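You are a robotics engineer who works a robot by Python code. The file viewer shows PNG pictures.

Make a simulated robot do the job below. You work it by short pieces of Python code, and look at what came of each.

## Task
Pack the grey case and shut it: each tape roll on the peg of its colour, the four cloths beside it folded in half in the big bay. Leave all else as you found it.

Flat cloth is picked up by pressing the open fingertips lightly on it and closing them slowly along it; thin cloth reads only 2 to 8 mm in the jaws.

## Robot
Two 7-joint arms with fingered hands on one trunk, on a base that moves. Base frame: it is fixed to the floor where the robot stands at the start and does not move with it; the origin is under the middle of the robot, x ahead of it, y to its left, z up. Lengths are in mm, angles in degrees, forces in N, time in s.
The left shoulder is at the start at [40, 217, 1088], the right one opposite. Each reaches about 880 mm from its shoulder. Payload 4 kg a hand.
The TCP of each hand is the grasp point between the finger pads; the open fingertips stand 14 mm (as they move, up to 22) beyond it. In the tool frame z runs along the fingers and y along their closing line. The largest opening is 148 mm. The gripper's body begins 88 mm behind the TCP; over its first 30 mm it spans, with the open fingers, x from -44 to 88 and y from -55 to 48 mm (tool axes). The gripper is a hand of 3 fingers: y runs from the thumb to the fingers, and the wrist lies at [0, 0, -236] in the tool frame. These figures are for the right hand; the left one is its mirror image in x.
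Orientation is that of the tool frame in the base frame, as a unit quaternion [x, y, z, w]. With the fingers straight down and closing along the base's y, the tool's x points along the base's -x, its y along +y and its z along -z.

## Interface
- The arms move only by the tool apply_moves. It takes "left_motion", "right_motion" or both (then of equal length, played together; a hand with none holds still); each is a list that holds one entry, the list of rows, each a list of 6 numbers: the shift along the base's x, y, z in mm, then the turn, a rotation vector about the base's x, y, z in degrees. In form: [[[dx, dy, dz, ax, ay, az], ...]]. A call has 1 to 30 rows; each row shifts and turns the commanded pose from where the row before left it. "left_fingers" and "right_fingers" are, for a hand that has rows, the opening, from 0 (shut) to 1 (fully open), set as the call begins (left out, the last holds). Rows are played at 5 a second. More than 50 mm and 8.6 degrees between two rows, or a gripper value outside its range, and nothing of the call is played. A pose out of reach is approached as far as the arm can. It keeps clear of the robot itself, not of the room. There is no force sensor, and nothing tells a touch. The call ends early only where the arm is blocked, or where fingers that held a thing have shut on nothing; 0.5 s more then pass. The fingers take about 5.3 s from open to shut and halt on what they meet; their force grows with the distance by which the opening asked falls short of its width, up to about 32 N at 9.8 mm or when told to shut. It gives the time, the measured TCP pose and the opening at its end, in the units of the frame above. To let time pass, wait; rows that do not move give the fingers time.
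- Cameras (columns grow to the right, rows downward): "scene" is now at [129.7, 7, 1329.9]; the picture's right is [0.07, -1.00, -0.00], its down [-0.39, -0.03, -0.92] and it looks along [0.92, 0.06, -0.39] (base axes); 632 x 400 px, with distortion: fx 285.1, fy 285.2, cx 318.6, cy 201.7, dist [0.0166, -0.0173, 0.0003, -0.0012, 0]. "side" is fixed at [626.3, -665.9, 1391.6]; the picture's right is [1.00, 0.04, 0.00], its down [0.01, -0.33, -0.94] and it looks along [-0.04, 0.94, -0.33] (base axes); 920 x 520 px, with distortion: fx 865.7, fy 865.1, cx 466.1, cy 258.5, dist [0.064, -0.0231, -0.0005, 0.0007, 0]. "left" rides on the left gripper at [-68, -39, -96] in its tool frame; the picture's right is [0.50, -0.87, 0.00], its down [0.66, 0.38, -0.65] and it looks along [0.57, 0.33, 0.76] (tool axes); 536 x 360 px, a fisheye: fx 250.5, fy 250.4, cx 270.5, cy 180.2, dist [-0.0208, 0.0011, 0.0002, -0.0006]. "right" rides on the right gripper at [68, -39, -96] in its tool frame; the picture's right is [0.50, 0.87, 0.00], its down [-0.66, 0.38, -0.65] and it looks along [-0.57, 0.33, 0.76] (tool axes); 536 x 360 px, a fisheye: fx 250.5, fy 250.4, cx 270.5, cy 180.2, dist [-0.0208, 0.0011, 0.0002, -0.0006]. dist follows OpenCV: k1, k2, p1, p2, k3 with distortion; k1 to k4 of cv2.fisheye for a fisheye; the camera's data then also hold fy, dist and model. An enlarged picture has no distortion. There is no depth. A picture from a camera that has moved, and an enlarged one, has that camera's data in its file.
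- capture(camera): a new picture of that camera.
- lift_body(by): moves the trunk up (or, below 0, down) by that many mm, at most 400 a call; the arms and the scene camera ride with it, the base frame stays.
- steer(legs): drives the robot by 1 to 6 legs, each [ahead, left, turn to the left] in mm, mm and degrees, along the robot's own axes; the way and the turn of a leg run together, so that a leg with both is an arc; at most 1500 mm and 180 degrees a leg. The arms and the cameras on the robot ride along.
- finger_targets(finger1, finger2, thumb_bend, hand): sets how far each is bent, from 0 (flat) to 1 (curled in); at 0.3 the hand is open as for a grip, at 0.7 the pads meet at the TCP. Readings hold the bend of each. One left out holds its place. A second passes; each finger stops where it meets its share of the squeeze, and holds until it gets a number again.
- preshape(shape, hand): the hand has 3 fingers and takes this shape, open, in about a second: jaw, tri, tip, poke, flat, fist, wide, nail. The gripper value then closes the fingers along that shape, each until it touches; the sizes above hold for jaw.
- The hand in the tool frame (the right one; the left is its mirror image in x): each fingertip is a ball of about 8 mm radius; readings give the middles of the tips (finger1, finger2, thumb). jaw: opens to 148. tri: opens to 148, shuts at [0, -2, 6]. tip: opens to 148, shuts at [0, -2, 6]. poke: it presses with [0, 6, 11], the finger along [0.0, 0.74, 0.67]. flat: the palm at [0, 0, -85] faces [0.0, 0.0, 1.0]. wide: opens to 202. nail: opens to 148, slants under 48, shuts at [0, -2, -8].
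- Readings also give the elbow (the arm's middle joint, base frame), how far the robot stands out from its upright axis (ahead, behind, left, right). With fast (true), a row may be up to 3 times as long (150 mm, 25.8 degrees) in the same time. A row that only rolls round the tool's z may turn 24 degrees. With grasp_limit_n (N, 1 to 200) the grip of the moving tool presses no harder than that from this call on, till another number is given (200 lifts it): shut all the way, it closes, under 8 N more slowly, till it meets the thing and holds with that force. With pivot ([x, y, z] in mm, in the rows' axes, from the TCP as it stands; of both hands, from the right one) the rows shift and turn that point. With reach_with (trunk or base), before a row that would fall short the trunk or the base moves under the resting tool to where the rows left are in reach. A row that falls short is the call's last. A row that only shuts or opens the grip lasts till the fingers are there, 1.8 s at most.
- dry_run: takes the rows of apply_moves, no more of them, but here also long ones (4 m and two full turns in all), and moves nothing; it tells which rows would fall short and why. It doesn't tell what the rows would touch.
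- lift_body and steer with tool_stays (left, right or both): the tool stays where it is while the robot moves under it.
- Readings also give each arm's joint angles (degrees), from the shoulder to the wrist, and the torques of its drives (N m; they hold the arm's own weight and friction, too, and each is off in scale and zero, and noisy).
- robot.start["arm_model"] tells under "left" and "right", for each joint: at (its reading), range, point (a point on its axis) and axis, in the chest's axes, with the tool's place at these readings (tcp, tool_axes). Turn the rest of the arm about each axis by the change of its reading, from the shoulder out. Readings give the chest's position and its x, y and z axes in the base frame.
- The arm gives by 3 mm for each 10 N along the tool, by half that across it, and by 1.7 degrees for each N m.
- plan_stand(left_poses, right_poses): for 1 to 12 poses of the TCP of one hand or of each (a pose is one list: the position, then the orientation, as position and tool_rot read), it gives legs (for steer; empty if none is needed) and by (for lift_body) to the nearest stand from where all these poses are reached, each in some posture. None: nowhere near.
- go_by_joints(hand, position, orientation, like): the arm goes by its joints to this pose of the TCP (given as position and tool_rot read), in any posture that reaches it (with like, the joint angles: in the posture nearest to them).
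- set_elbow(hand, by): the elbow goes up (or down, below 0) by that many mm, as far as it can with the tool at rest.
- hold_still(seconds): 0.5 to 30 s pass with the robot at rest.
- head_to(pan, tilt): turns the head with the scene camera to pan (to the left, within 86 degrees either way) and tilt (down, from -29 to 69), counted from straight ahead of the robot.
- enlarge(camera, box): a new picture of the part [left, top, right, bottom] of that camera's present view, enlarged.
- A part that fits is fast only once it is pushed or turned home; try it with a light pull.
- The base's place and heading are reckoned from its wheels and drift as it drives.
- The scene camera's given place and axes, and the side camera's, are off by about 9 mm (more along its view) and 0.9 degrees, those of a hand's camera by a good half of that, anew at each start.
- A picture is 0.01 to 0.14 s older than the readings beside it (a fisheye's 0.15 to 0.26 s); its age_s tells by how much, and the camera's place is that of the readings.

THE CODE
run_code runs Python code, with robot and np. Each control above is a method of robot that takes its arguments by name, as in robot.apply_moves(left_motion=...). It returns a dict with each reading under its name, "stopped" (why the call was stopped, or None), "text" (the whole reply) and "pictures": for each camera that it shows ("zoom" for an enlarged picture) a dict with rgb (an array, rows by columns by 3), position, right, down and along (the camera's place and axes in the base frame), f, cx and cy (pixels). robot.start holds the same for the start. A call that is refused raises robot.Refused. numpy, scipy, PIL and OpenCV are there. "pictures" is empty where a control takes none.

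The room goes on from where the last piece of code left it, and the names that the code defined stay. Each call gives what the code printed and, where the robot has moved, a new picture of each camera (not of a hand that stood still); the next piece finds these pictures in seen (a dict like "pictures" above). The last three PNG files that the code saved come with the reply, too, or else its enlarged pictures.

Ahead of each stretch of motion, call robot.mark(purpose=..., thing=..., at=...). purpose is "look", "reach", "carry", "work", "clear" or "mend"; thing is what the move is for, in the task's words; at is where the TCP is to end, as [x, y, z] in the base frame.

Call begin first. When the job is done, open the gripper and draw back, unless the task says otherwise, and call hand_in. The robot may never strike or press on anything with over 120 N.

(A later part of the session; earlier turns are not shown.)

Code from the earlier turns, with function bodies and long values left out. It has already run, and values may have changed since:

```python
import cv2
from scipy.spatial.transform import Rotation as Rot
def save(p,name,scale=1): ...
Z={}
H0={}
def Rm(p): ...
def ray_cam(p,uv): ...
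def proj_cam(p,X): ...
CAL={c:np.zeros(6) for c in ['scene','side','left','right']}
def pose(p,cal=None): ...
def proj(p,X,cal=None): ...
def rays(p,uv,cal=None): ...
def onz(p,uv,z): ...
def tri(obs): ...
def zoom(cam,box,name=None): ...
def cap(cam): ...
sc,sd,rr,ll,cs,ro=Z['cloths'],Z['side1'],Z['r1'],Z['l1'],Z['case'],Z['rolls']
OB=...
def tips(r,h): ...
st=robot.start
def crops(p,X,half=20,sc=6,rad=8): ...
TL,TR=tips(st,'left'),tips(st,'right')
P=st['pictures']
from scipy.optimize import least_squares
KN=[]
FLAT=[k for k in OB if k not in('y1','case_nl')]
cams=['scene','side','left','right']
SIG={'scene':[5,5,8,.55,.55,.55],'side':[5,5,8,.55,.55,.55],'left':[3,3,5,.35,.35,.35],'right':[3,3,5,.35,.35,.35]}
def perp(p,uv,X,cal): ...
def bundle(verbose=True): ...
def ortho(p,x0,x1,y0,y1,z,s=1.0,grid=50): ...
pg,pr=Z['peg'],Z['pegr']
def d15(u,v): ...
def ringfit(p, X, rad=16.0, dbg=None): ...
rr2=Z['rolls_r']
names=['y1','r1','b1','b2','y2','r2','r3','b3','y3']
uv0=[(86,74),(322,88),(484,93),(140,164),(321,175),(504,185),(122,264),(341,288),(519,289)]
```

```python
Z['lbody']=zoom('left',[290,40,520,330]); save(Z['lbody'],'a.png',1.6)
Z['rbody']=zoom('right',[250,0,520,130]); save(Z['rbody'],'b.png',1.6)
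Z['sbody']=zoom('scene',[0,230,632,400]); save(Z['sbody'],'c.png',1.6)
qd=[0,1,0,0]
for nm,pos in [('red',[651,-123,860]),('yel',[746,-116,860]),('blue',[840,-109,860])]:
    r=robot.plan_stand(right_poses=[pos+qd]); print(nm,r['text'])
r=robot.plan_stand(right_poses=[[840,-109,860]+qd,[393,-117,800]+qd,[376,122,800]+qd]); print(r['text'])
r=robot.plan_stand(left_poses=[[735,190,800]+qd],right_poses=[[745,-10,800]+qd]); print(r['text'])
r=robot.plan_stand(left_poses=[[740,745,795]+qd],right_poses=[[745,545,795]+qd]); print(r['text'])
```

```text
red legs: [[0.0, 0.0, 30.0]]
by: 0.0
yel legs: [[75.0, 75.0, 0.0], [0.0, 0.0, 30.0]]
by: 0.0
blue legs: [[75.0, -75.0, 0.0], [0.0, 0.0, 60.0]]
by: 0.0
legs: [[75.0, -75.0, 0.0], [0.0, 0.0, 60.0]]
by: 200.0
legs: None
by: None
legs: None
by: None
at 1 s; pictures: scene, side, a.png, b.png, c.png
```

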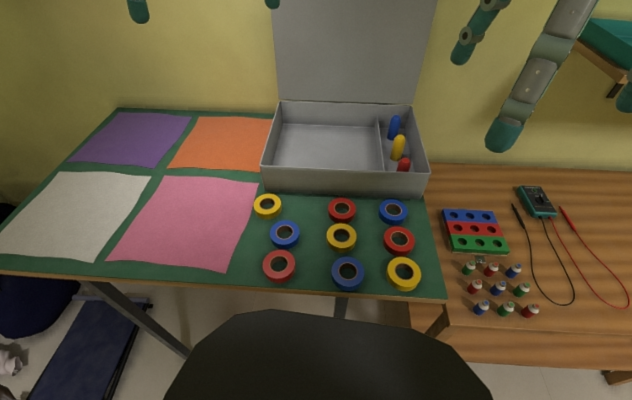

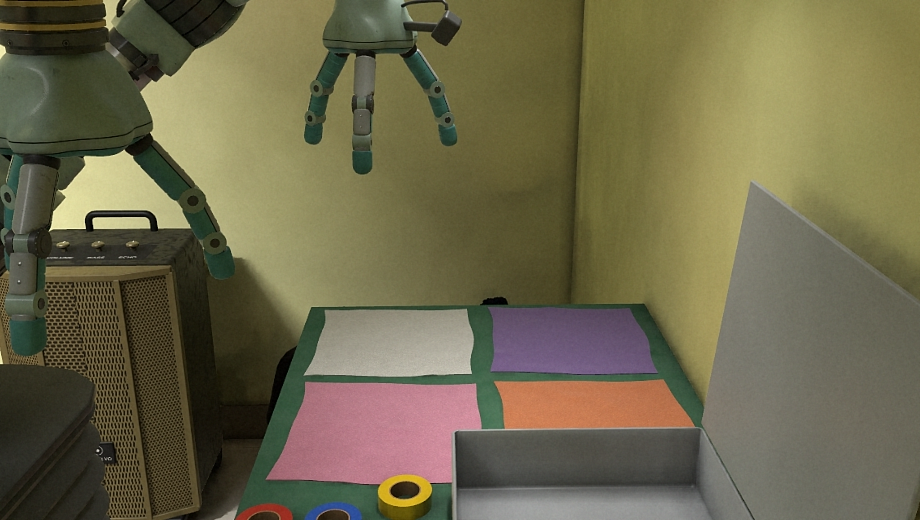

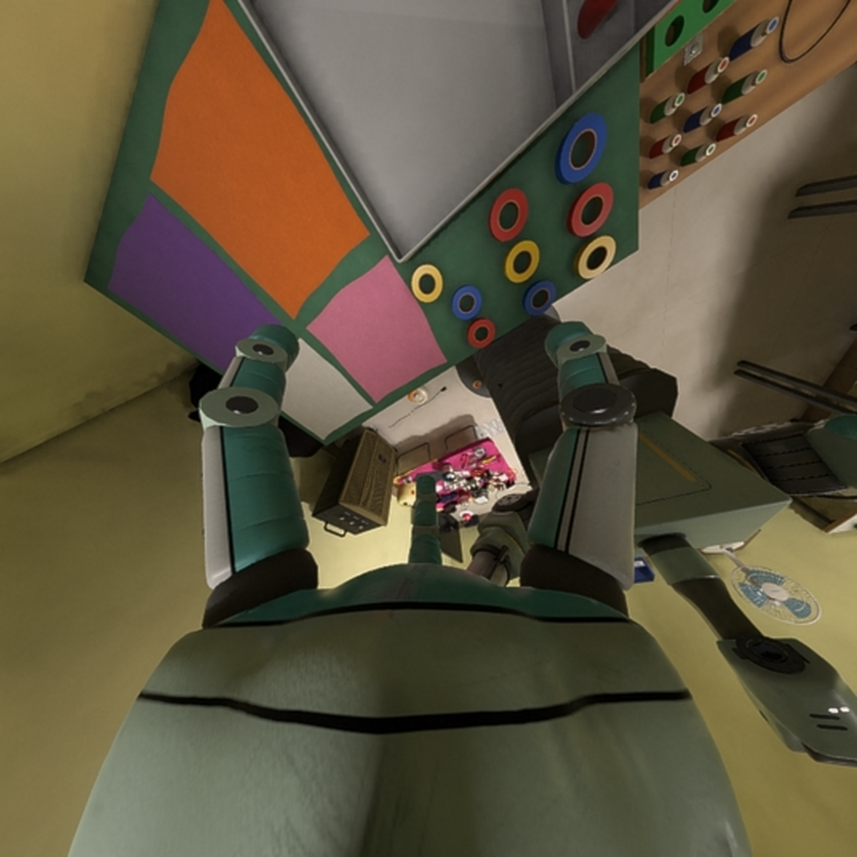

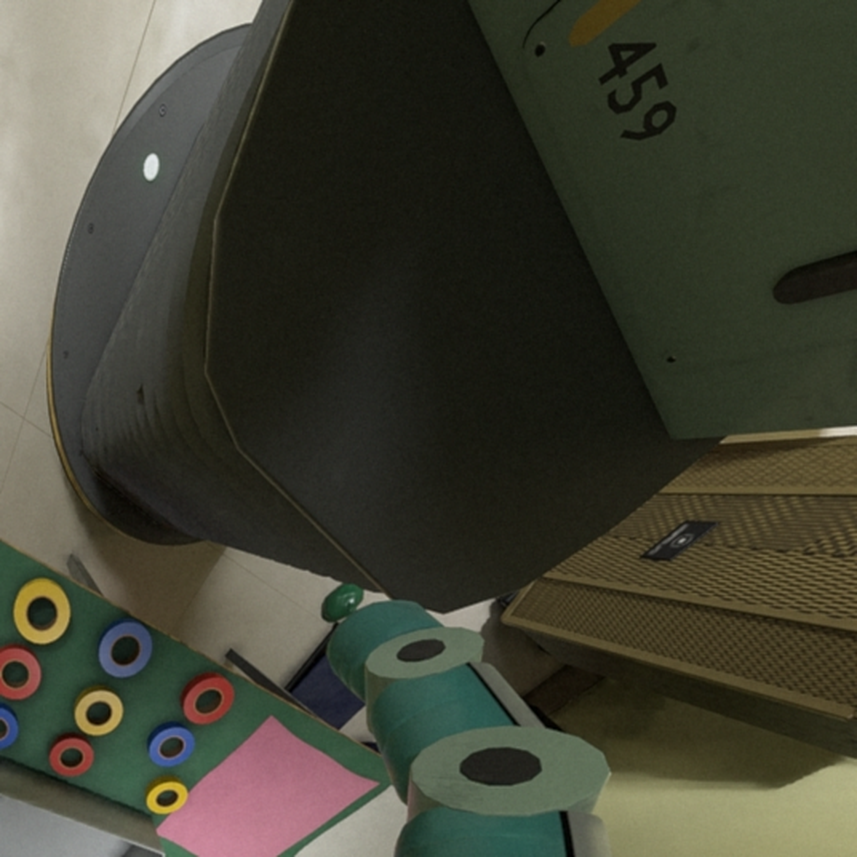

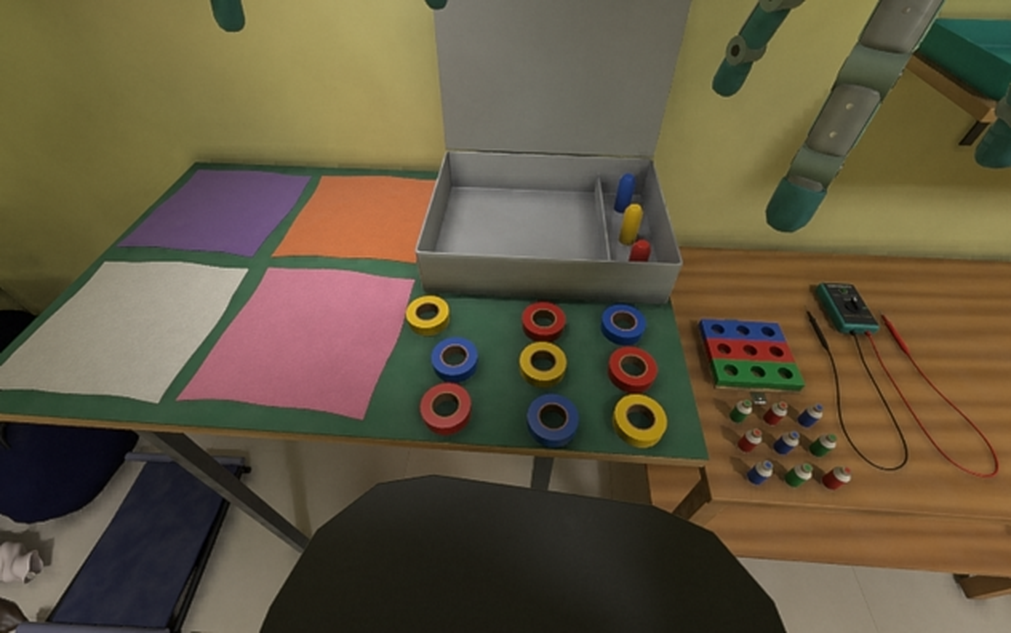

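```python
def ds(u,v,s): return ((u+.5)/s-.5,(v+.5)/s-.5)
sb,rb=Z['sbody'],Z['rbody']
for a in [(378,483),(430,474),(600,495),(712,533),(320,535),(775,605)]:
    best=[]
    for b in [(207,372),(237,447),(217,215),(445,612),(258,100)]:
        X,e=tri([(sb,ds(*a,1.6)),(rb,ds(*b,1.6))]); best.append((round(e[0],1),b,X.round(0)))
    print(a,sorted(best,key=lambda t:t[0])[:2])
print('side top',[onz(H0['side'],uv,z).round(0) for uv in [(94,390),(60,368),(0,364)] for z in (950,)])
for uv in [(707,459),(400,440),(0,413)]: print('table edge',onz(sb,ds(*uv,1.6),780.8).round(0))
print('base rim',[onz(rb,ds(*uv,1.6),z).round(0) for z in (250,) for uv in [(48,380),(60,470),(100,520),(160,545),(70,240),(130,110)]])
# arm model
AM=robot.start['arm_model']
def fk(h,q):
    m=AM[h]; T=np.eye(4); pts=[]; axs=[]
    for i in range(7):
        a=np.array(m['axis'][i]);a=a/np.linalg.norm(a); p=np.array(m['point'][i])
        pts.append(T[:3,:3]@p+T[:3,3]); axs.append(T[:3,:3]@a)
        R=Rot.from_rotvec(a*np.radians(q[i]-m['at'][i])).as_matrix(); A=np.eye(4);A[:3,:3]=R;A[:3,3]=p-R@p; T=T@A
    Rt=T[:3,:3]@np.array(m['tool_axes']).T
    return T[:3,:3]@np.array(m['tcp'])+T[:3,3],Rt,np.array(pts),np.array(axs)
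for h in ['left','right']:
    p,Rt,pts,axs=fk(h,st[h+'_joint angles']); C=np.array(st['chest axes']).T
    print(h,C@p+st['chest position'],st[h+'_position'],np.linalg.norm(pts[3]-pts[1]),np.linalg.norm(pts[5]-pts[3]),np.linalg.norm(p-pts[5]))
    q=np.array(st[h+'_joint angles']);
    for e in [2,10,20,30,40,66]:
        q[3]=e; p,Rt,pts,axs=fk(h,q); print(e,np.linalg.norm(pts[5]-pts[1]).round(1),end='; ')
    print()
```

```text
(378, 483) [(0.4, (445, 612), array([217., 118., 964.])), (95.9, (237, 447), array([216.,  21., 953.]))]
(430, 474) [(6.5, (445, 612), array([222.,  79., 997.])), (78.9, (237, 447), array([226.,  11., 924.]))]
(600, 495) [(16.4, (237, 447), array([233., -60., 932.])), (33.3, (445, 612), array([ 222.,   -9., 1071.]))]
(712, 533) [(0.1, (207, 372), array([ 218., -118.,  960.])), (16.5, (237, 447), array([223., -99., 983.]))]
(320, 535) [(4.3, (445, 612), array([195., 176., 898.])), (110.3, (237, 447), array([196.,  29., 964.]))]
(775, 605) [(0.8, (217, 215), array([ 181., -150.,  960.])), (9.5, (258, 100), array([ 171., -149.,  980.]))]
side top [array([209., 130., 950.]), array([150., 177., 950.]), array([ 81., 184., 950.])]
table edge [ 359. -196.  781.]
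table edge [331. 170. 781.]
table edge [295. 679. 781.]
base rim [array([ 166., -227.,  250.]), array([ 256., -146.,  250.]), array([280., -32., 250.]), array([251., 107., 250.]), array([  27., -269.,  250.]), array([ -99., -253.,  250.])]
left [ 494.119  200.742 1205.231] [499.3, 201.0, 1202.4] 366.4534493314245 279.39506049260194 235.70943977754402
2 643.9; 10 645.8; 20 643.8; 30 637.0; 40 625.5; 66 574.0; 
right [ 354.326 -133.122 1181.035] [359.3, -133.3, 1178.5] 366.4078739374676 279.44078038450243 235.70511237804774
2 643.9; 10 645.8; 20 643.8; 30 637.0; 40 625.5; 66 574.0;
at 1 s; pictures: none, as the robot has not moved
```

```python
print('column',[onz(sb,ds(*uv,1.6),962).round(0)[:2] for uv in [(262,632),(280,585),(320,535),(378,483),(430,474),(600,495),(712,533),(775,605),(787,632)]])
print('column r',[onz(rb,ds(*uv,1.6),962).round(0)[:2] for uv in [(292,0),(258,100),(217,215),(207,372),(237,447),(400,610),(445,612),(530,580),(720,440)]])
a=ortho(H0['right'],-500,900,-800,1000,0,0.5,100); b=ortho(H0['left'],-500,900,-800,1000,0,0.5,100); c=ortho(H0['scene'],-500,900,-800,1000,0,0.5,100)
for im in (a,b,c): cv2.circle(im,(int((1000-1)*.5),int((900-4)*.5)),140,(255,0,0),1)
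save(a,'a.png');save(b,'b.png');save(c,'c.png')
```

```text
column [array([123., 158.]), array([147., 159.]), array([179., 146.]), array([218., 119.]), array([229.,  83.]), array([232., -42.]), array([ 217., -118.]), array([ 180., -149.]), array([ 166., -153.])]
column r [array([ 136., -159.]), array([ 155., -155.]), array([ 182., -149.]), array([ 218., -119.]), array([230., -82.]), array([232.,  89.]), array([216., 119.]), array([176., 149.]), array([ 90., 160.])]
at 1 s; pictures: a.png, b.png, c.png
```

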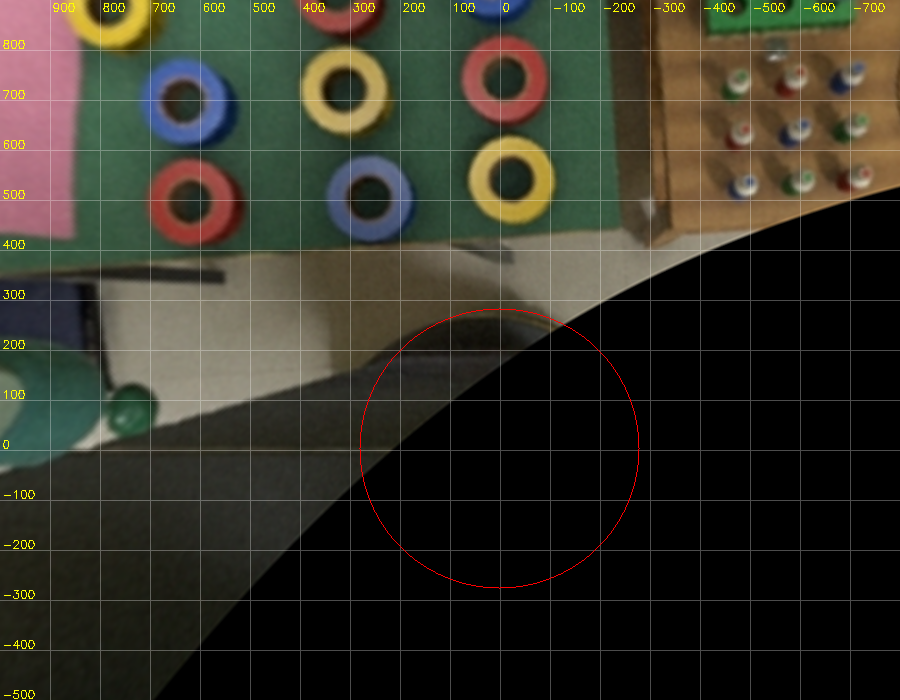

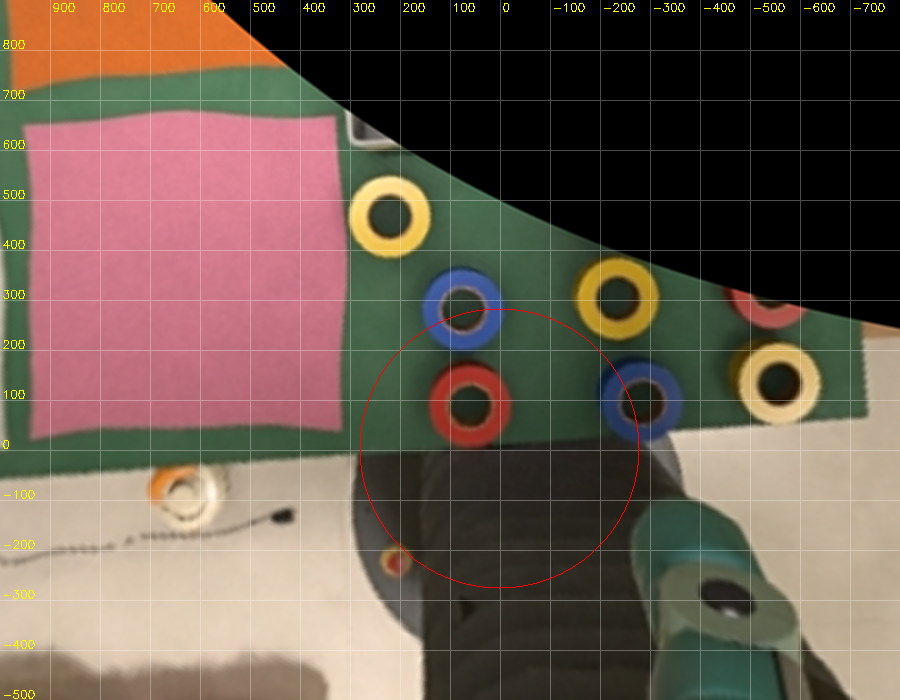

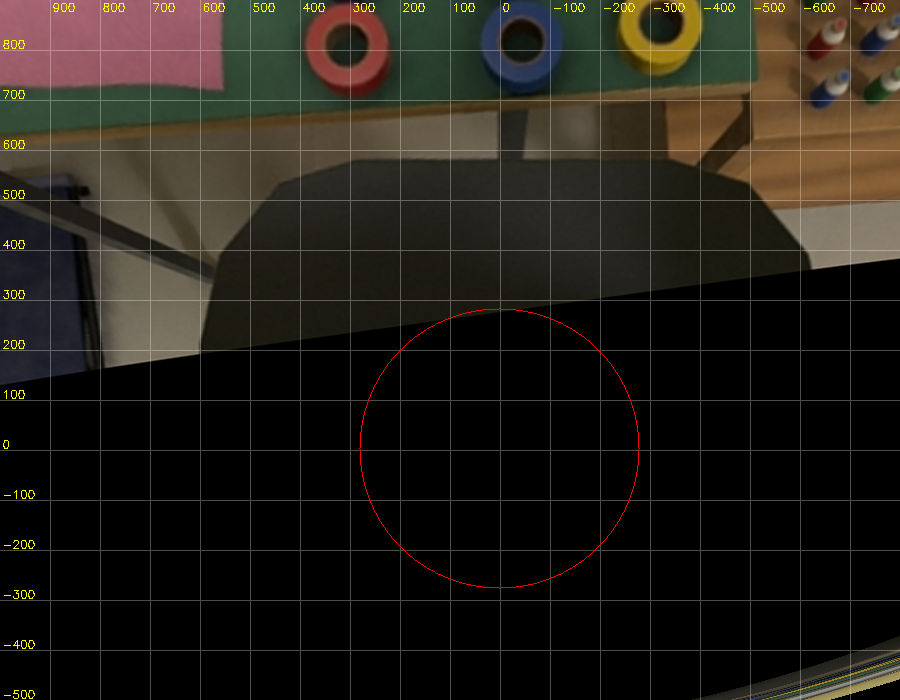

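```python
Z['fl1']=zoom('left',[200,90,340,230]); save(Z['fl1'],'a.png',1.6)
Z['fl2']=zoom('right',[370,40,460,130]); save(Z['fl2'],'b.png',1.6)
Z['fl3']=zoom('scene',[0,270,210,400]); save(Z['fl3'],'c.png',1.6)
```

```text
at 1 s; pictures: a.png, b.png, c.png
```

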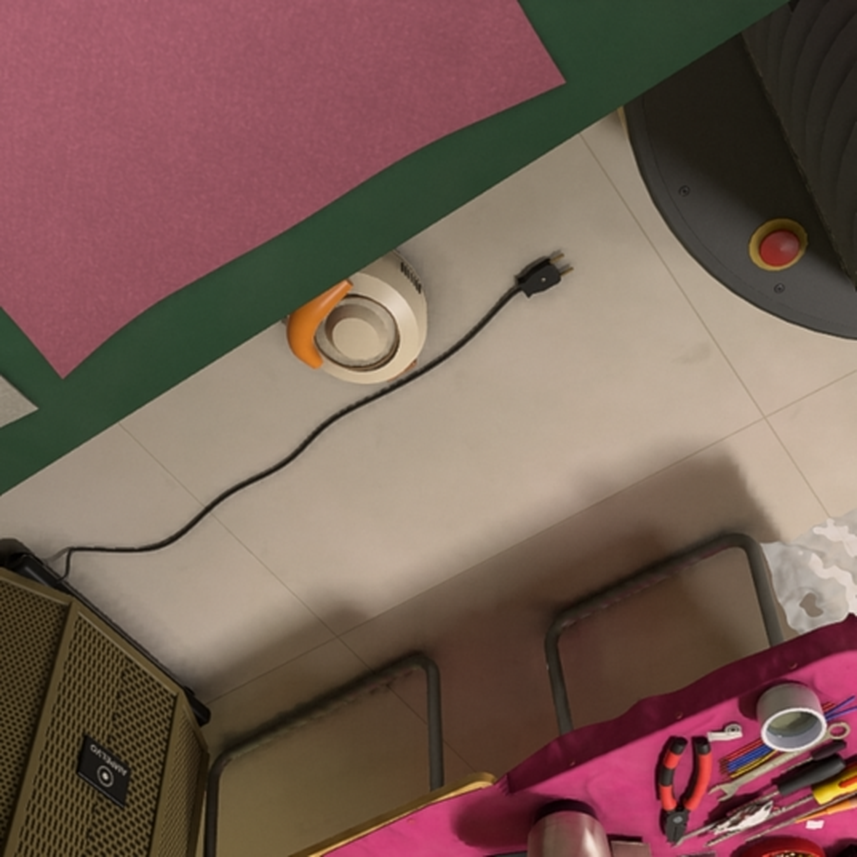

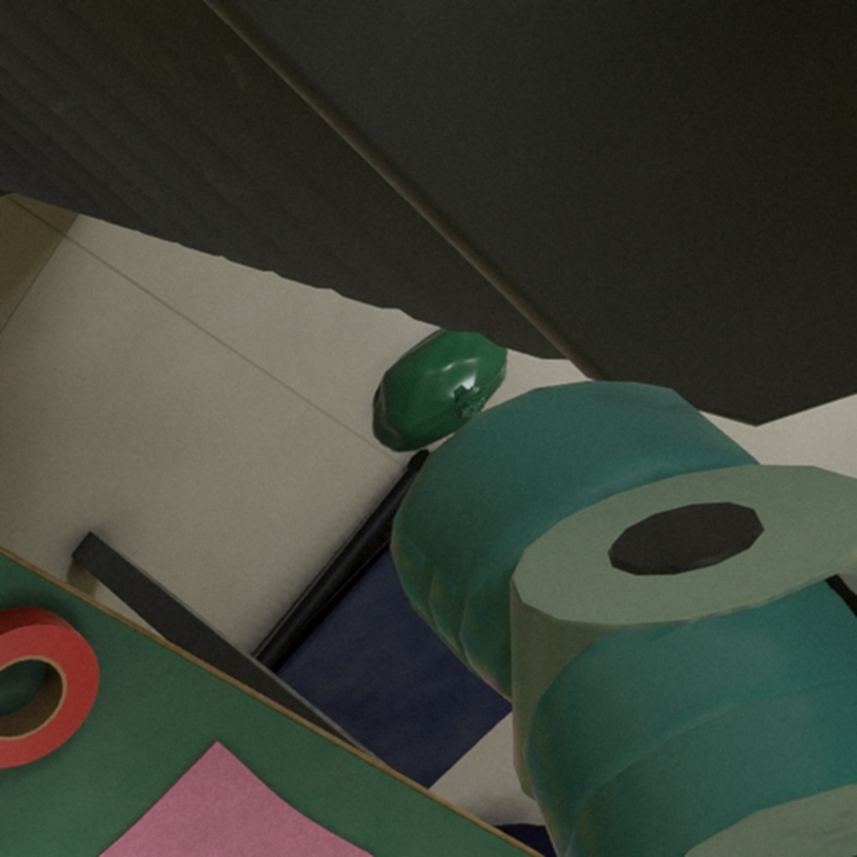

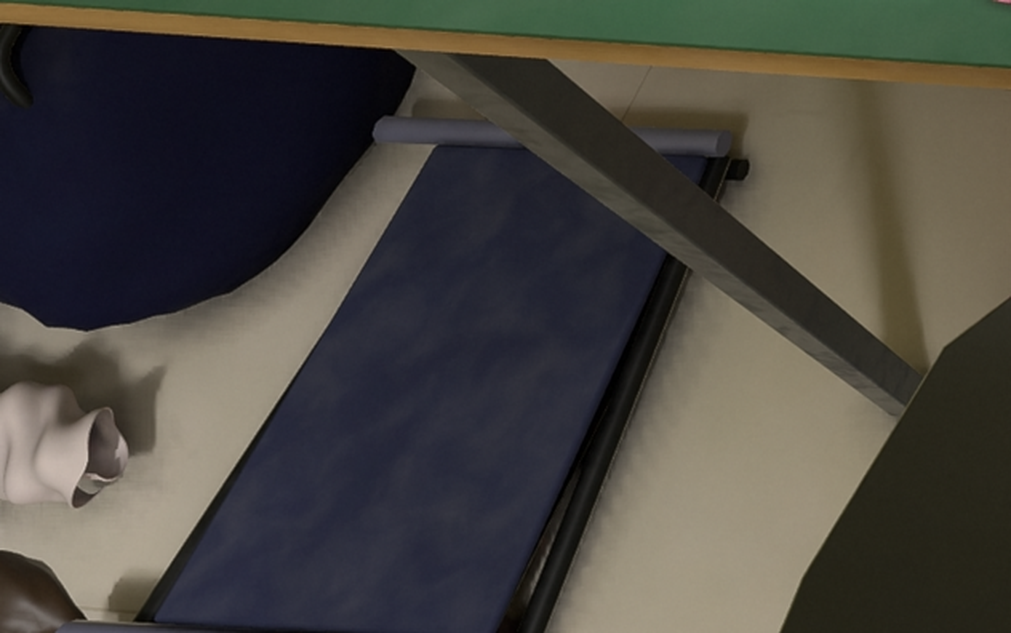

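```python
Z['lids']=zoom('side',[640,150,920,450]); save(Z['lids'],'a.png',1.3)
def crop(p,box,sc,name=None):
    l,t,r,b=box; M=np.array([[sc,0,-l*sc],[0,sc,-t*sc]],float)
    im=cv2.warpAffine(p['rgb'],M,(int((r-l)*sc),int((b-t)*sc)),flags=cv2.INTER_CUBIC)
    if name: save(im,name)
    return im
crop(P['scene'],(230,135,430,355),4,'b.png')
Z['y1s']=zoom('side',[340,455,500,520]); save(Z['y1s'],'c.png')
```

```text
at 1 s; pictures: a.png, b.png, c.png
```

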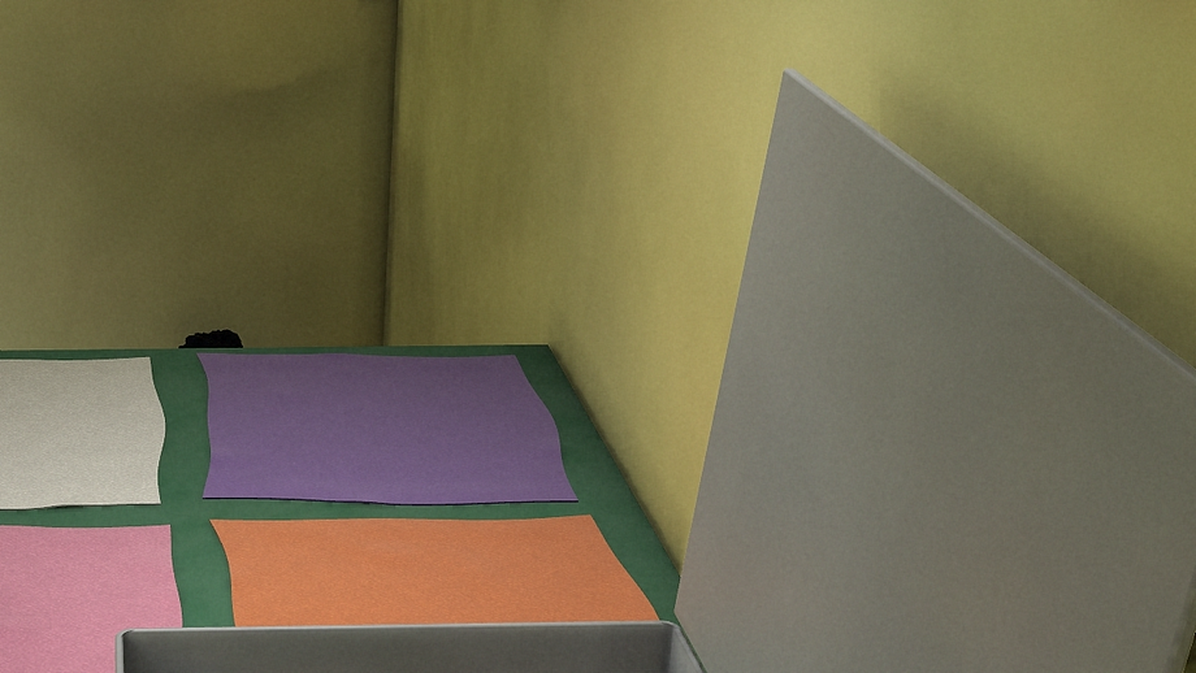

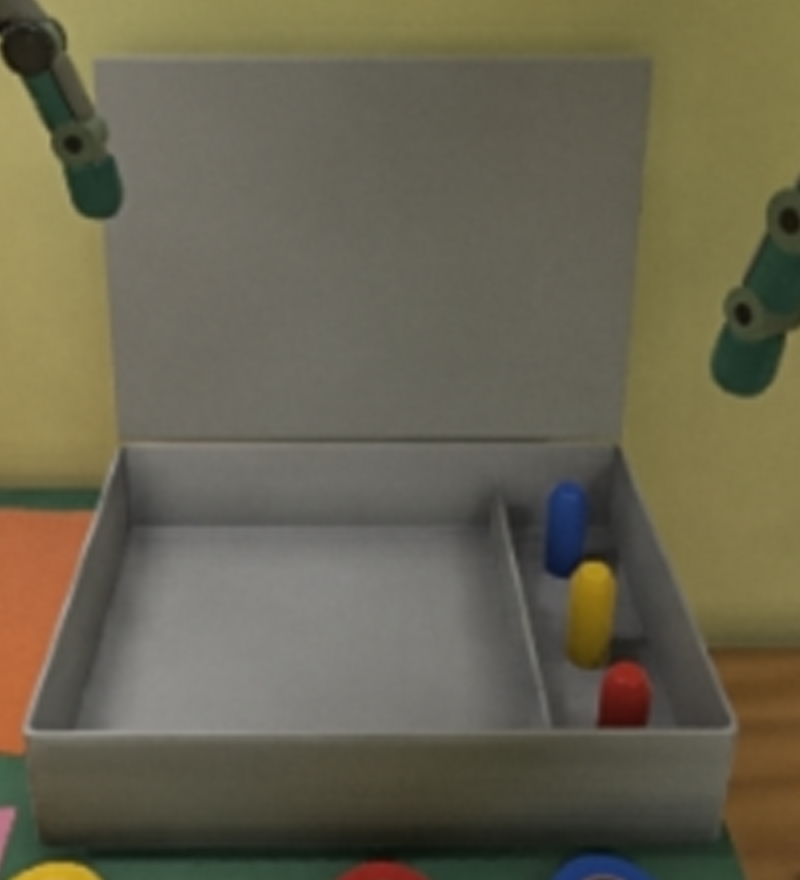

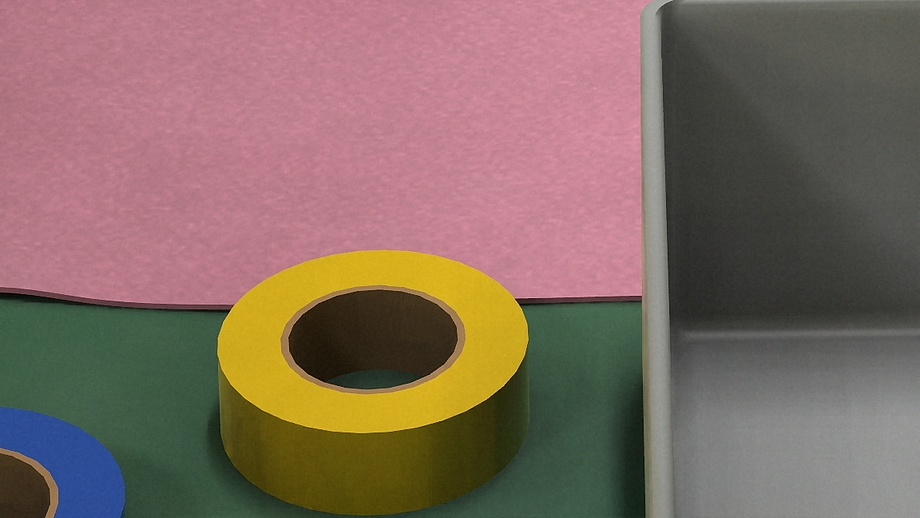

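```python
ls_,ys=Z['lids'],Z['y1s']
OB['lid_tl']=[(ls_,ds(784,71,1.3)),(P['scene'],(230+95/4,135+59/4))]
OB['lid_bl']=[(ls_,ds(675,611,1.3)),(P['scene'],(230+119/4,135+440/4)),(cs,(97,58))]
OB['case_fl']=[(ls_,ds(672,621,1.3)),(cs,(103,64)),(sd,(862,344))]
OB['y1']=[OB['y1'][0],OB['y1'][1],(ys,(373,339))]
PT=bundle(False)
for k in ['lid_tl','lid_bl','case_fl','case_nl','case_nr','case_fr','lid_r','y1','peg_r','peg_y','peg_b']: print(k,PT[k].round(1))
c=PT['y1']
print('outer',np.linalg.norm(onz(ys,(217,342),c[2])-onz(ys,(528,339),c[2])),'hole',np.linalg.norm(onz(ys,(288,340),c[2])-onz(ys,(458,338),c[2])))
top=onz(ys,(373,433),c[2]); o,d=rays(ys,(373,515)); t=(top[1]-o[1])/d[0][1]; print('height',top[2]-(o+t*d[0])[2])
for nm,a,b,pt in [('y',(436,290),(511,297),'peg_y'),('b',(411,162),(480,166),'peg_b')]:
    z=PT[pt][2]-10; print('peg dia',np.linalg.norm(onz(pg,d15(*a),z)-onz(pg,d15(*b),z)))
print('peg top dia',np.linalg.norm(onz(pg,d15(457,274),856)-onz(pg,d15(502,276),856)))
for k,uv in [('nl',(43,260)),('nr',(561,285)),('fl',(103,64)),('fr',(503,78))]: print(k,onz(cs,uv,863.5).round(1))
for uv in [(110,133),(390,144),(484,147)]: print('floor back',onz(cs,uv,784.5).round(1))
for z in (825,835,845): print('div top',z,onz(pg,d15(323,140),z).round(1),onz(pg,d15(367,500),z).round(1))
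print('div foot',onz(pg,d15(305,213),784.5).round(1),onz(pg,d15(335,498),784.5).round(1))
print('peg foot y',onz(pg,d15(445,412),784.5).round(1),'b',onz(pg,d15(422,280),784.5).round(1))
```

```text
lid_tl [ 886.   229.1 1156.6]
lid_bl [862.9 230.9 869.3]
case_fl [859.3 225.  866.3]
case_nl [577.6 204.9 864.3]
case_nr [ 607.2 -172.4  862.7]
case_fr [ 883.7 -150.5  868.1]
lid_r [ 891.4 -153.9  870.1]
y1 [523.2 184.  798.6]
peg_r [ 650.9 -122.9  857.5]
peg_y [ 745.4 -116.5  856.6]
peg_b [ 839.8 -109.3  855.8]
outer 61.997247133436055 hole 33.89991441142115
height 18.9687946952223
peg dia 28.96029369735924
peg dia 29.03405498379359
peg top dia 17.306081663712682
nl [577.8 205.1 863.5]
nr [ 604.7 -172.1  863.5]
fl [862.8 225.8 863.5]
fr [ 892.5 -152.9  863.5]
floor back [867.3 227.2 784.5]
floor back [889.1 -58.9 784.5]
floor back [ 897.5 -153.4  784.5]
div top 825 [886.8 -61.2 825. ] [644.1 -77.7 825. ]
div top 835 [870.  -59.6 835. ] [632.6 -75.8 835. ]
div top 845 [853.2 -58.1 845. ] [621.1 -73.9 845. ]
div foot [889.8 -59.1 784.5] [690.2 -72.6 784.5]
peg foot y [ 750.9 -118.3  784.5] b [ 843.9 -111.9  784.5]
at 1 s; pictures: none, as the robot has not moved
```

```python
RD=Rot.from_quat([0,1,0,0])
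def Rz(a): return Rot.from_rotvec([0,0,np.radians(a)])
def ori(yaw=0,tilt=0,tdir=0):
    # fingers down, yawed; then leaned so that the fingertips point toward base direction tdir
    ax=np.array([np.sin(np.radians(tdir)),-np.cos(np.radians(tdir)),0])
    return Rot.from_rotvec(ax*np.radians(tilt))*Rz(yaw)*RD
print(ori(0,20,0).apply([0,0,1]))
ST=r if 'left_position' in r else None
ST=robot.capture(camera='scene'); print(ST.keys())
```

```text
[ 0.342  0.    -0.94 ]
dict_keys(['stopped', 'text', 'taken', 'pictures'])
at 1 s; pictures: none, as the robot has not moved
```

```python
print(open('now.json').read()[:600])
ST={k:v for k,v in robot.start.items() if k!='pictures'}
ST['right_position']=[359.7,-133.3,1178.4]; ST['left_position']=[499.3,200.9,1202.2]
def cur(h): return np.array(ST[h+'_position'],float),Rot.from_quat(ST[h+'_tool_rot'])
def to_rows(p0,R0,poses):
    rows=[]
    for p,R in poses:
        rows.append(list(np.array(p)-p0)+list(np.degrees((R*R0.inv()).as_rotvec()))); p0,R0=np.array(p,float),R
    return [[float(x) for x in r] for r in rows]
def equiv(p,R,stand):
    bx,by,hd,lift=stand; x0,y0,h0=ST['robot x, y, heading']; T=Rz(h0-hd)
    return T.apply(np.array(p,float)-[bx,by,lift])+[x0,y0,0],T*R
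def dry(h,poses,stand=None):
    if stand is not None: poses=[equiv(p,R,stand) for p,R in poses]
    r=robot.dry_run(**{h+'_motion':[to_rows(*cur(h),poses)]}); return r['text']
RO={n:PT[n].copy() for n in names}; PEG={'r':PT['peg_r'],'y':PT['peg_y'],'b':PT['peg_b']}
PY={'r':79.4,'y':52,'b':49.4}
for stand in [(45,-74,60,150),(45,-74,60,100),(45,-110,60,100),(50,-40,60,130)]:
    print(stand)
    for grp in (['y3','b3','r3'],['r2','y2','b2'],['b1','r1','y1']):
        L=[]
        for n in grp:
            x,y,_=RO[n]; X,Y,_=PEG[n[0]]; Rp=ori(PY[n[0]],4 if n[0]=='b' else 0,4)
            L+=[([x,y,895],ori(36)),([x,y,805],ori(36)),([x,y,895],ori(36)),([X,Y,895],Rp),([X,Y,850],Rp),([X,Y,895],Rp)]
        try: print('  ',grp,dry('right',L,stand)[:500])
        except Exception as e: print(e)
```

```text
{"scene": "pics/026_scene", "right": "pics/026_right", "left": "pics/026_left", "side": "pics/026_side"}
(45, -74, 60, 150)
   ['y3', 'b3', 'r3'] right hand would fall short: row 1, 2, 3, 4, 7, 8, 9, 10 (row 1: joint 4 at its end (1 is at the shoulder); short by 303.0 mm and 14.0 degrees; another posture of the arm reaches the last pose; with reach_with the robot looks for a place from which the rows are in reach)
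right fingertips at the last pose, as now bent (base frame): [[182.0, -533.0, 740.0], [316.0, -486.0, 740.0], [290.0, -625.0, 740.0]]
   ['r2', 'y2', 'b2'] right hand would fall short: row 1, 2, 3, 4 (row 1: joint 4 at its end (1 is at the shoulder); short by 283.0 mm and 13.0 degrees; another posture of the arm reaches the last pose; with reach_with the robot looks for a place from which the rows are in reach)
right fingertips at the last pose, as now bent (base frame): [[307.0, -652.0, 735.0], [447.0, -678.0, 742.0], [354.0, -786.0, 744.0]]
   ['b1', 'r1', 'y1'] every row is in reach
right fingertips at the last pose, as now bent (base frame): [[251.0, -576.0, 740.0], [392.0, -596.0, 740.0], [304.0, -708.0, 740.0]]
(45, -74, 60, 100)
   ['y3', 'b3', 'r3'] right hand would fall short: row 1, 2, 3, 4, 7, 8, 9, 10 (row 1: joint 4 at its end (1 is at the shoulder); short by 265.0 mm and 13.0 degrees; another posture of the arm reaches the last pose; with reach_with the robot looks for a place from which the rows are in reach)
right fingertips at the last pose, as now bent (base frame): [[182.0, -533.0, 790.0], [316.0, -486.0, 790.0], [290.0, -625.0, 790.0]]
   ['r2', 'y2', 'b2'] right hand would fall short: row 1, 2, 3, 4 (row 1: joint 4 at its end (1 is at the shoulder); short by 244.0 mm and 12.0 degrees; another posture of the arm reaches the last pose; with reach_with the robot looks for a place from which the rows are in reach)
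right fingertips at the last pose, as now bent (base frame): [[307.0, -652.0, 785.0], [447.0, -678.0, 792.0], [354.0, -786.0, 794.0]]
   ['b1', 'r1', 'y1'] every row is in reach
right fingertips at the last pose, as now bent (base frame): [[251.0, -576.0, 790.0], [392.0, -596.0, 790.0], [304.0, -708.0, 790.0]]
(45, -110, 60, 100)
   ['y3', 'b3', 'r3'] right hand would fall short: row 1, 2, 3, 4, 7, 8, 9, 10 (row 1: joint 4 at its end (1 is at the shoulder); short by 239.0 mm and 12.0 degrees; another posture of the arm reaches the last pose; with reach_with the robot looks for a place from which the rows are in reach)
right fingertips at the last pose, as now bent (base frame): [[213.0, -515.0, 790.0], [347.0, -468.0, 790.0], [321.0, -607.0, 790.0]]
   ['r2', 'y2', 'b2'] right hand would fall short: row 1, 2, 3, 4 (row 1: joint 4 at its end (1 is at the shoulder); short by 212.0 mm and 11.0 degrees; another posture of the arm reaches the last pose; with reach_with the robot looks for a place from which the rows are in reach)
right fingertips at the last pose, as now bent (base frame): [[338.0, -634.0, 785.0], [478.0, -660.0, 792.0], [386.0, -768.0, 794.0]]
   ['b1', 'r1', 'y1'] every row is in reach
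right fingertips at the last pose, as now bent (base frame): [[282.0, -558.0, 790.0], [423.0, -578.0, 790.0], [335.0, -690.0, 790.0]]
(50, -40, 60, 130)
   ['y3', 'b3', 'r3'] right hand would fall short: row 1, 2, 3, 4, 7, 8, 9, 10 (row 1: joint 4 at its end (1 is at the shoulder); short by 311.0 mm and 14.0 degrees; another posture of the arm reaches the last pose; with reach_with the robot looks for a place from which the rows are in reach)
right fingertips at the last pose, as now bent (base frame): [[150.0, -546.0, 760.0], [284.0, -498.0, 760.0], [258.0, -638.0, 760.0]]
   ['r2', 'y2', 'b2'] right hand would fall short: row 1, 2, 3, 4, 7, 9 (row 1: joint 4 at its end (1 is at the shoulder); short by 296.0 mm and 13.0 degrees; another posture of the arm reaches the last pose; with reach_with the robot looks for a place from which the rows are in reach)
right fingertips at the last pose, as now bent (base frame): [[275.0, -665.0, 755.0], [415.0, -691.0, 762.0], [322.0, -798.0, 764.0]]
   ['b1', 'r1', 'y1'] right hand would fall short: row 1, 2 (row 1: joint 4 at its end (1 is at the shoulder); short by 249.0 mm and 11.0 degrees; another posture of the arm reaches the last pose; with reach_with the robot looks for a place from which the rows are in reach)
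right fingertips at the last pose, as now bent (base frame): [[219.0, -589.0, 760.0], [360.0, -609.0, 760.0], [272.0, -721.0, 760.0]]
at 1 s; pictures: scene, side
```

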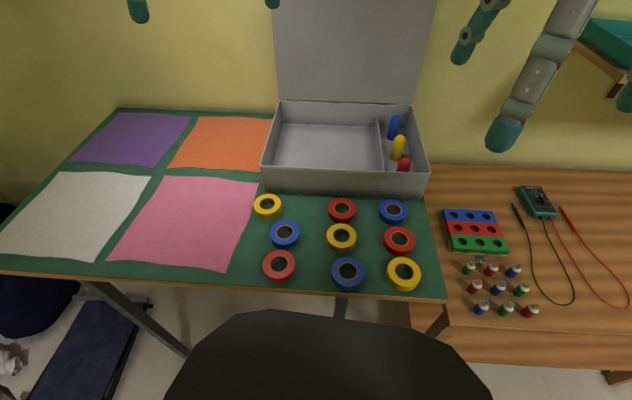

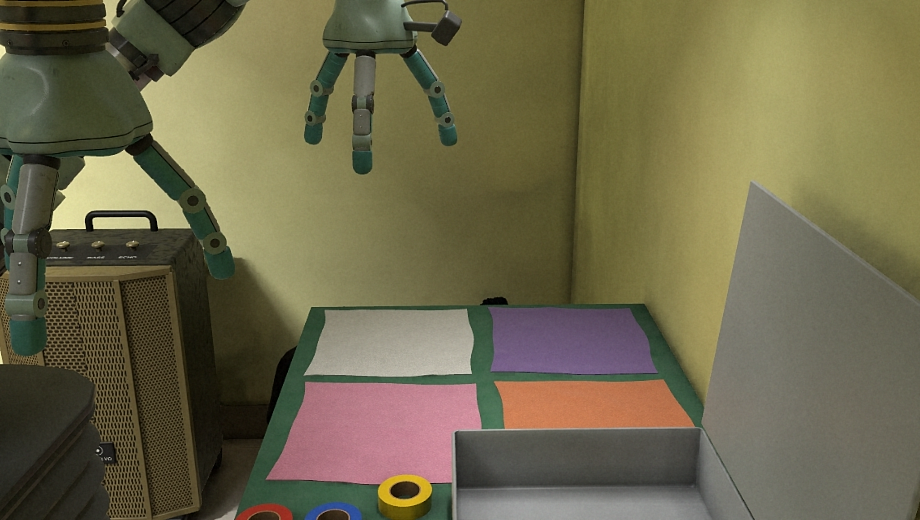

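```python
COL=np.array([(228,85),(214,119),(176,149),(130,159),(0,162),(0,-162),(130,-159),(176,-149),(214,-119),(228,-85)],float)
def shoulder(h,stand):
    bx,by,hd,lift=stand; return np.array([bx,by,1088.6+lift])+Rz(hd).apply([35.5,216.5 if h=='left' else -216.5,0])
def segd(p,poly):
    d=[]
    for a,b in zip(poly,np.roll(poly,-1,0)):
        t=np.clip((p-a)@(b-a)/((b-a)@(b-a)),0,1); d.append(np.linalg.norm(a+t*(b-a)-p))
    return min(d)
def edge_x(y): return 331-(y-170)*0.0735
res=[]
W=np.array([[RO[n][0],RO[n][1],z+236] for n in names for z in (805,855)]+[[PEG['b'][0]-16,PEG['b'][1],z+236] for z in (850,895)])
for hd in range(20,100,10):
  c2=Rz(hd).apply(np.c_[COL,np.zeros(len(COL))])[:,:2]
  for bx in range(0,100,10):
    for by in range(-300,200,25):
      col=c2+[bx,by]
      if min(edge_x(col[:,1])-col[:,0])<35: continue
      if min(np.hypot(bx-375,by+10),np.hypot(bx-400,by+290),np.hypot(bx+120,by-405))<305: continue
      cl=min(segd(RO[n][:2],col) for n in ['y3','b3','r3'])
      if cl<105: continue
      for lift in range(0,250,40):
        d=np.linalg.norm(W-shoulder('right',(bx,by,hd,lift)),axis=1)
        res.append((round(min(d.min()-264,646-d.max()),1),bx,by,hd,lift,round(cl),round(d.min()),round(d.max())))
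res.sort(reverse=True)
for t in res[:12]: print(t)
print()
for t in [t for t in res if t[3]<=60][:8]: print(t)
print()
for t in [t for t in res if t[2]>=-100][:8]: print(t)
b=ortho(Z['lbody'],-600,700,-1100,400,0,0.6,100); save(b,'a.png')
X,e=tri([(sb,ds(712,497,1.6)),(rr,(136,68))]); print('wood corner',X,e)
```

```text
(np.float64(41.6), 90, -300, 80, 240, 131, 313, 604)
(np.float64(37.9), 80, -275, 80, 240, 137, 302, 602)
(np.float64(37.1), 80, -250, 70, 240, 115, 310, 609)
(np.float64(36.7), 80, -300, 80, 240, 141, 316, 609)
(np.float64(35.5), 70, -300, 90, 240, 172, 299, 610)
(np.float64(35.4), 70, -275, 80, 240, 147, 305, 611)
(np.float64(35.2), 70, -225, 70, 240, 123, 300, 611)
(np.float64(35.0), 90, -275, 80, 240, 127, 299, 593)
(np.float64(35.0), 70, -275, 70, 200, 131, 300, 611)
(np.float64(33.0), 80, -225, 70, 240, 113, 297, 602)
(np.float64(32.9), 80, -275, 70, 200, 121, 297, 602)
(np.float64(32.5), 60, -250, 80, 240, 155, 296, 613)

(np.float64(30.1), 70, -225, 60, 200, 110, 296, 616)
(np.float64(29.3), 70, -175, 60, 240, 106, 298, 617)
(np.float64(25.6), 60, -150, 60, 240, 109, 292, 620)
(np.float64(25.2), 90, -300, 60, 80, 110, 289, 619)
(np.float64(24.9), 60, -300, 60, 0, 136, 291, 621)
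(np.float64(24.7), 70, -275, 60, 120, 118, 289, 614)
(np.float64(24.7), 70, -300, 60, 40, 127, 289, 620)
(np.float64(24.6), 60, -250, 60, 160, 123, 293, 621)

(np.float64(17.5), 50, -100, 60, 240, 112, 281, 622)
(np.float64(17.1), 40, -75, 60, 240, 122, 282, 629)
(np.float64(17.1), 30, -50, 70, 240, 156, 281, 627)
(np.float64(16.9), 30, -100, 70, 240, 151, 281, 628)
(np.float64(16.5), 40, 0, 60, 240, 124, 280, 628)
(np.float64(16.4), 40, -25, 60, 240, 127, 280, 627)
(np.float64(16.2), 40, -50, 60, 240, 128, 280, 628)
(np.float64(15.9), 30, -75, 70, 240, 154, 280, 627)
wood corner [ 370.999 -253.383  637.271] [1.9797401349186625, 1.9797401349185764]
at 1 s; pictures: a.png
```

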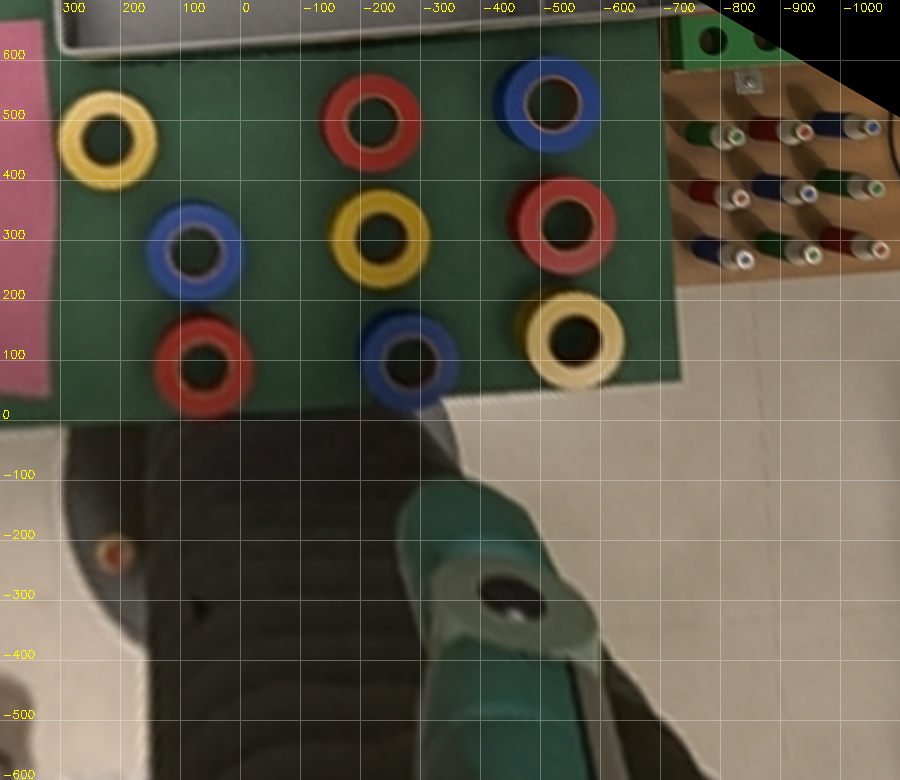

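```python
for stand in [(60,-300,60,0),(60,-290,60,40),(60,-150,60,240)]:
    print(stand)
    for grp in (['y3','b3','r3'],['r2','y2','b2'],['b1','r1','y1']):
        L=[]
        for n in grp:
            x,y,_=RO[n]; X,Y,_=PEG[n[0]]; Rp=ori(PY[n[0]],4 if n[0]=='b' else 0,4)
            L+=[([x,y,860],ori(36)),([x,y,805],ori(36)),([x,y,860],ori(36)),([X,Y,895],Rp),([X,Y,850],Rp),([X,Y,895],Rp)]
        try: print('  ',grp,dry('right',L,stand).split('\n')[0][:400])
        except Exception as e: print(e)
```

```text
(60, -300, 60, 0)
   ['y3', 'b3', 'r3'] every row is in reach
   ['r2', 'y2', 'b2'] every row is in reach
   ['b1', 'r1', 'y1'] every row is in reach
(60, -290, 60, 40)
   ['y3', 'b3', 'r3'] every row is in reach
   ['r2', 'y2', 'b2'] every row is in reach
   ['b1', 'r1', 'y1'] every row is in reach
(60, -150, 60, 240)
   ['y3', 'b3', 'r3'] right hand would fall short: row 1, 2, 3, 4 (row 1: joint 4 at its end (1 is at the shoulder); short by 347.0 mm and 14.0 degrees; another posture of the arm reaches the last pose; with reach_with the robot looks for a place from which the rows are in reach)
   ['r2', 'y2', 'b2'] right hand would fall short: row 1, 2 (row 1: joint 4 at its end (1 is at the shoulder); short by 315.0 mm and 12.0 degrees; another posture of the arm reaches the last pose; with reach_with the robot looks for a place from which the rows are in reach)
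   ['b1', 'r1', 'y1'] every row is in reach
at 1 s; pictures: scene, side
```

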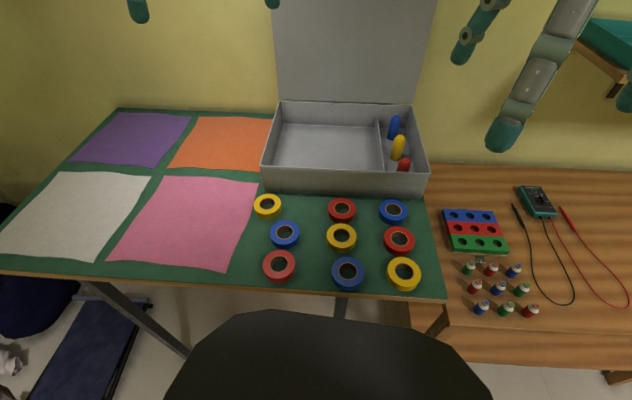

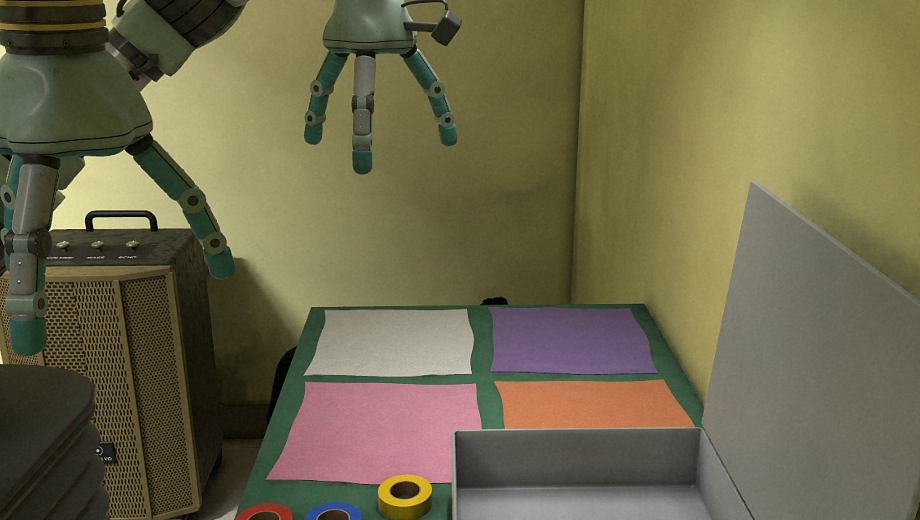

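```python
def upd(r):
    for k,v in r.items():
        if k not in('pictures','text'): ST[k]=v
    for c,p in r.get('pictures',{}).items(): p['cam']=c
    if r.get('stopped'): print('STOPPED',r['stopped'])
    return r
def brief(hs=('left','right')):
    for h in hs:
        p,R=cur(h); z=R.apply([0,0,1]); y=R.apply([0,1,0])
        print(h,p.round(1),'z',z.round(3),'yaw',round(np.degrees(np.arctan2(y[1],y[0]))-90,1),'w',ST[h+'_width'],'elbow',ST[h+'_elbow'],'q',ST[h+'_joint angles'])
    print('t',ST['clock'],'base',ST['robot x, y, heading'],'chest',ST['chest position'])
def arc_to(bx,by,hd):
    x0,y0,h0=ST['robot x, y, heading']; th=np.radians(hd-h0)
    k=1 if abs(th)<1e-6 else 2*np.sin(th/2)/th
    v=Rz(-h0-(hd-h0)/2).apply([bx-x0,by-y0,0])/k
    return [float(v[0]),float(v[1]),float(hd-h0)]
robot.mark(purpose="reach",thing="tape rolls",at=[353,-59,1178])
leg=arc_to(60,-300,60); print(leg)
r=upd(robot.steer(legs=[leg])); brief()
```

```text
[-106.81684925652982, -302.2983357507546, 60.0]
left [ 132.2  234.3 1202.8] z [-0.001  0.002 -1.   ] yaw 60.7 w 148.0 elbow [-103.0, 112.0, 1337.0] q [138.3, 24.6, -112.8, 65.7, -102.8, 137.6, -103.7]
right [ 354.6  -51.4 1178.4] z [-0.002 -0.001 -1.   ] yaw 60.4 w 148.0 elbow [534.0, -232.0, 1301.0] q [129.6, 31.1, -80.3, 100.5, -104.7, 142.7, 114.4]
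t 4.2 base [58.1, -298.2, 60.8] chest [63.7, -295.5, 1087.6]
at 4 s; pictures: scene, right, left, side
```

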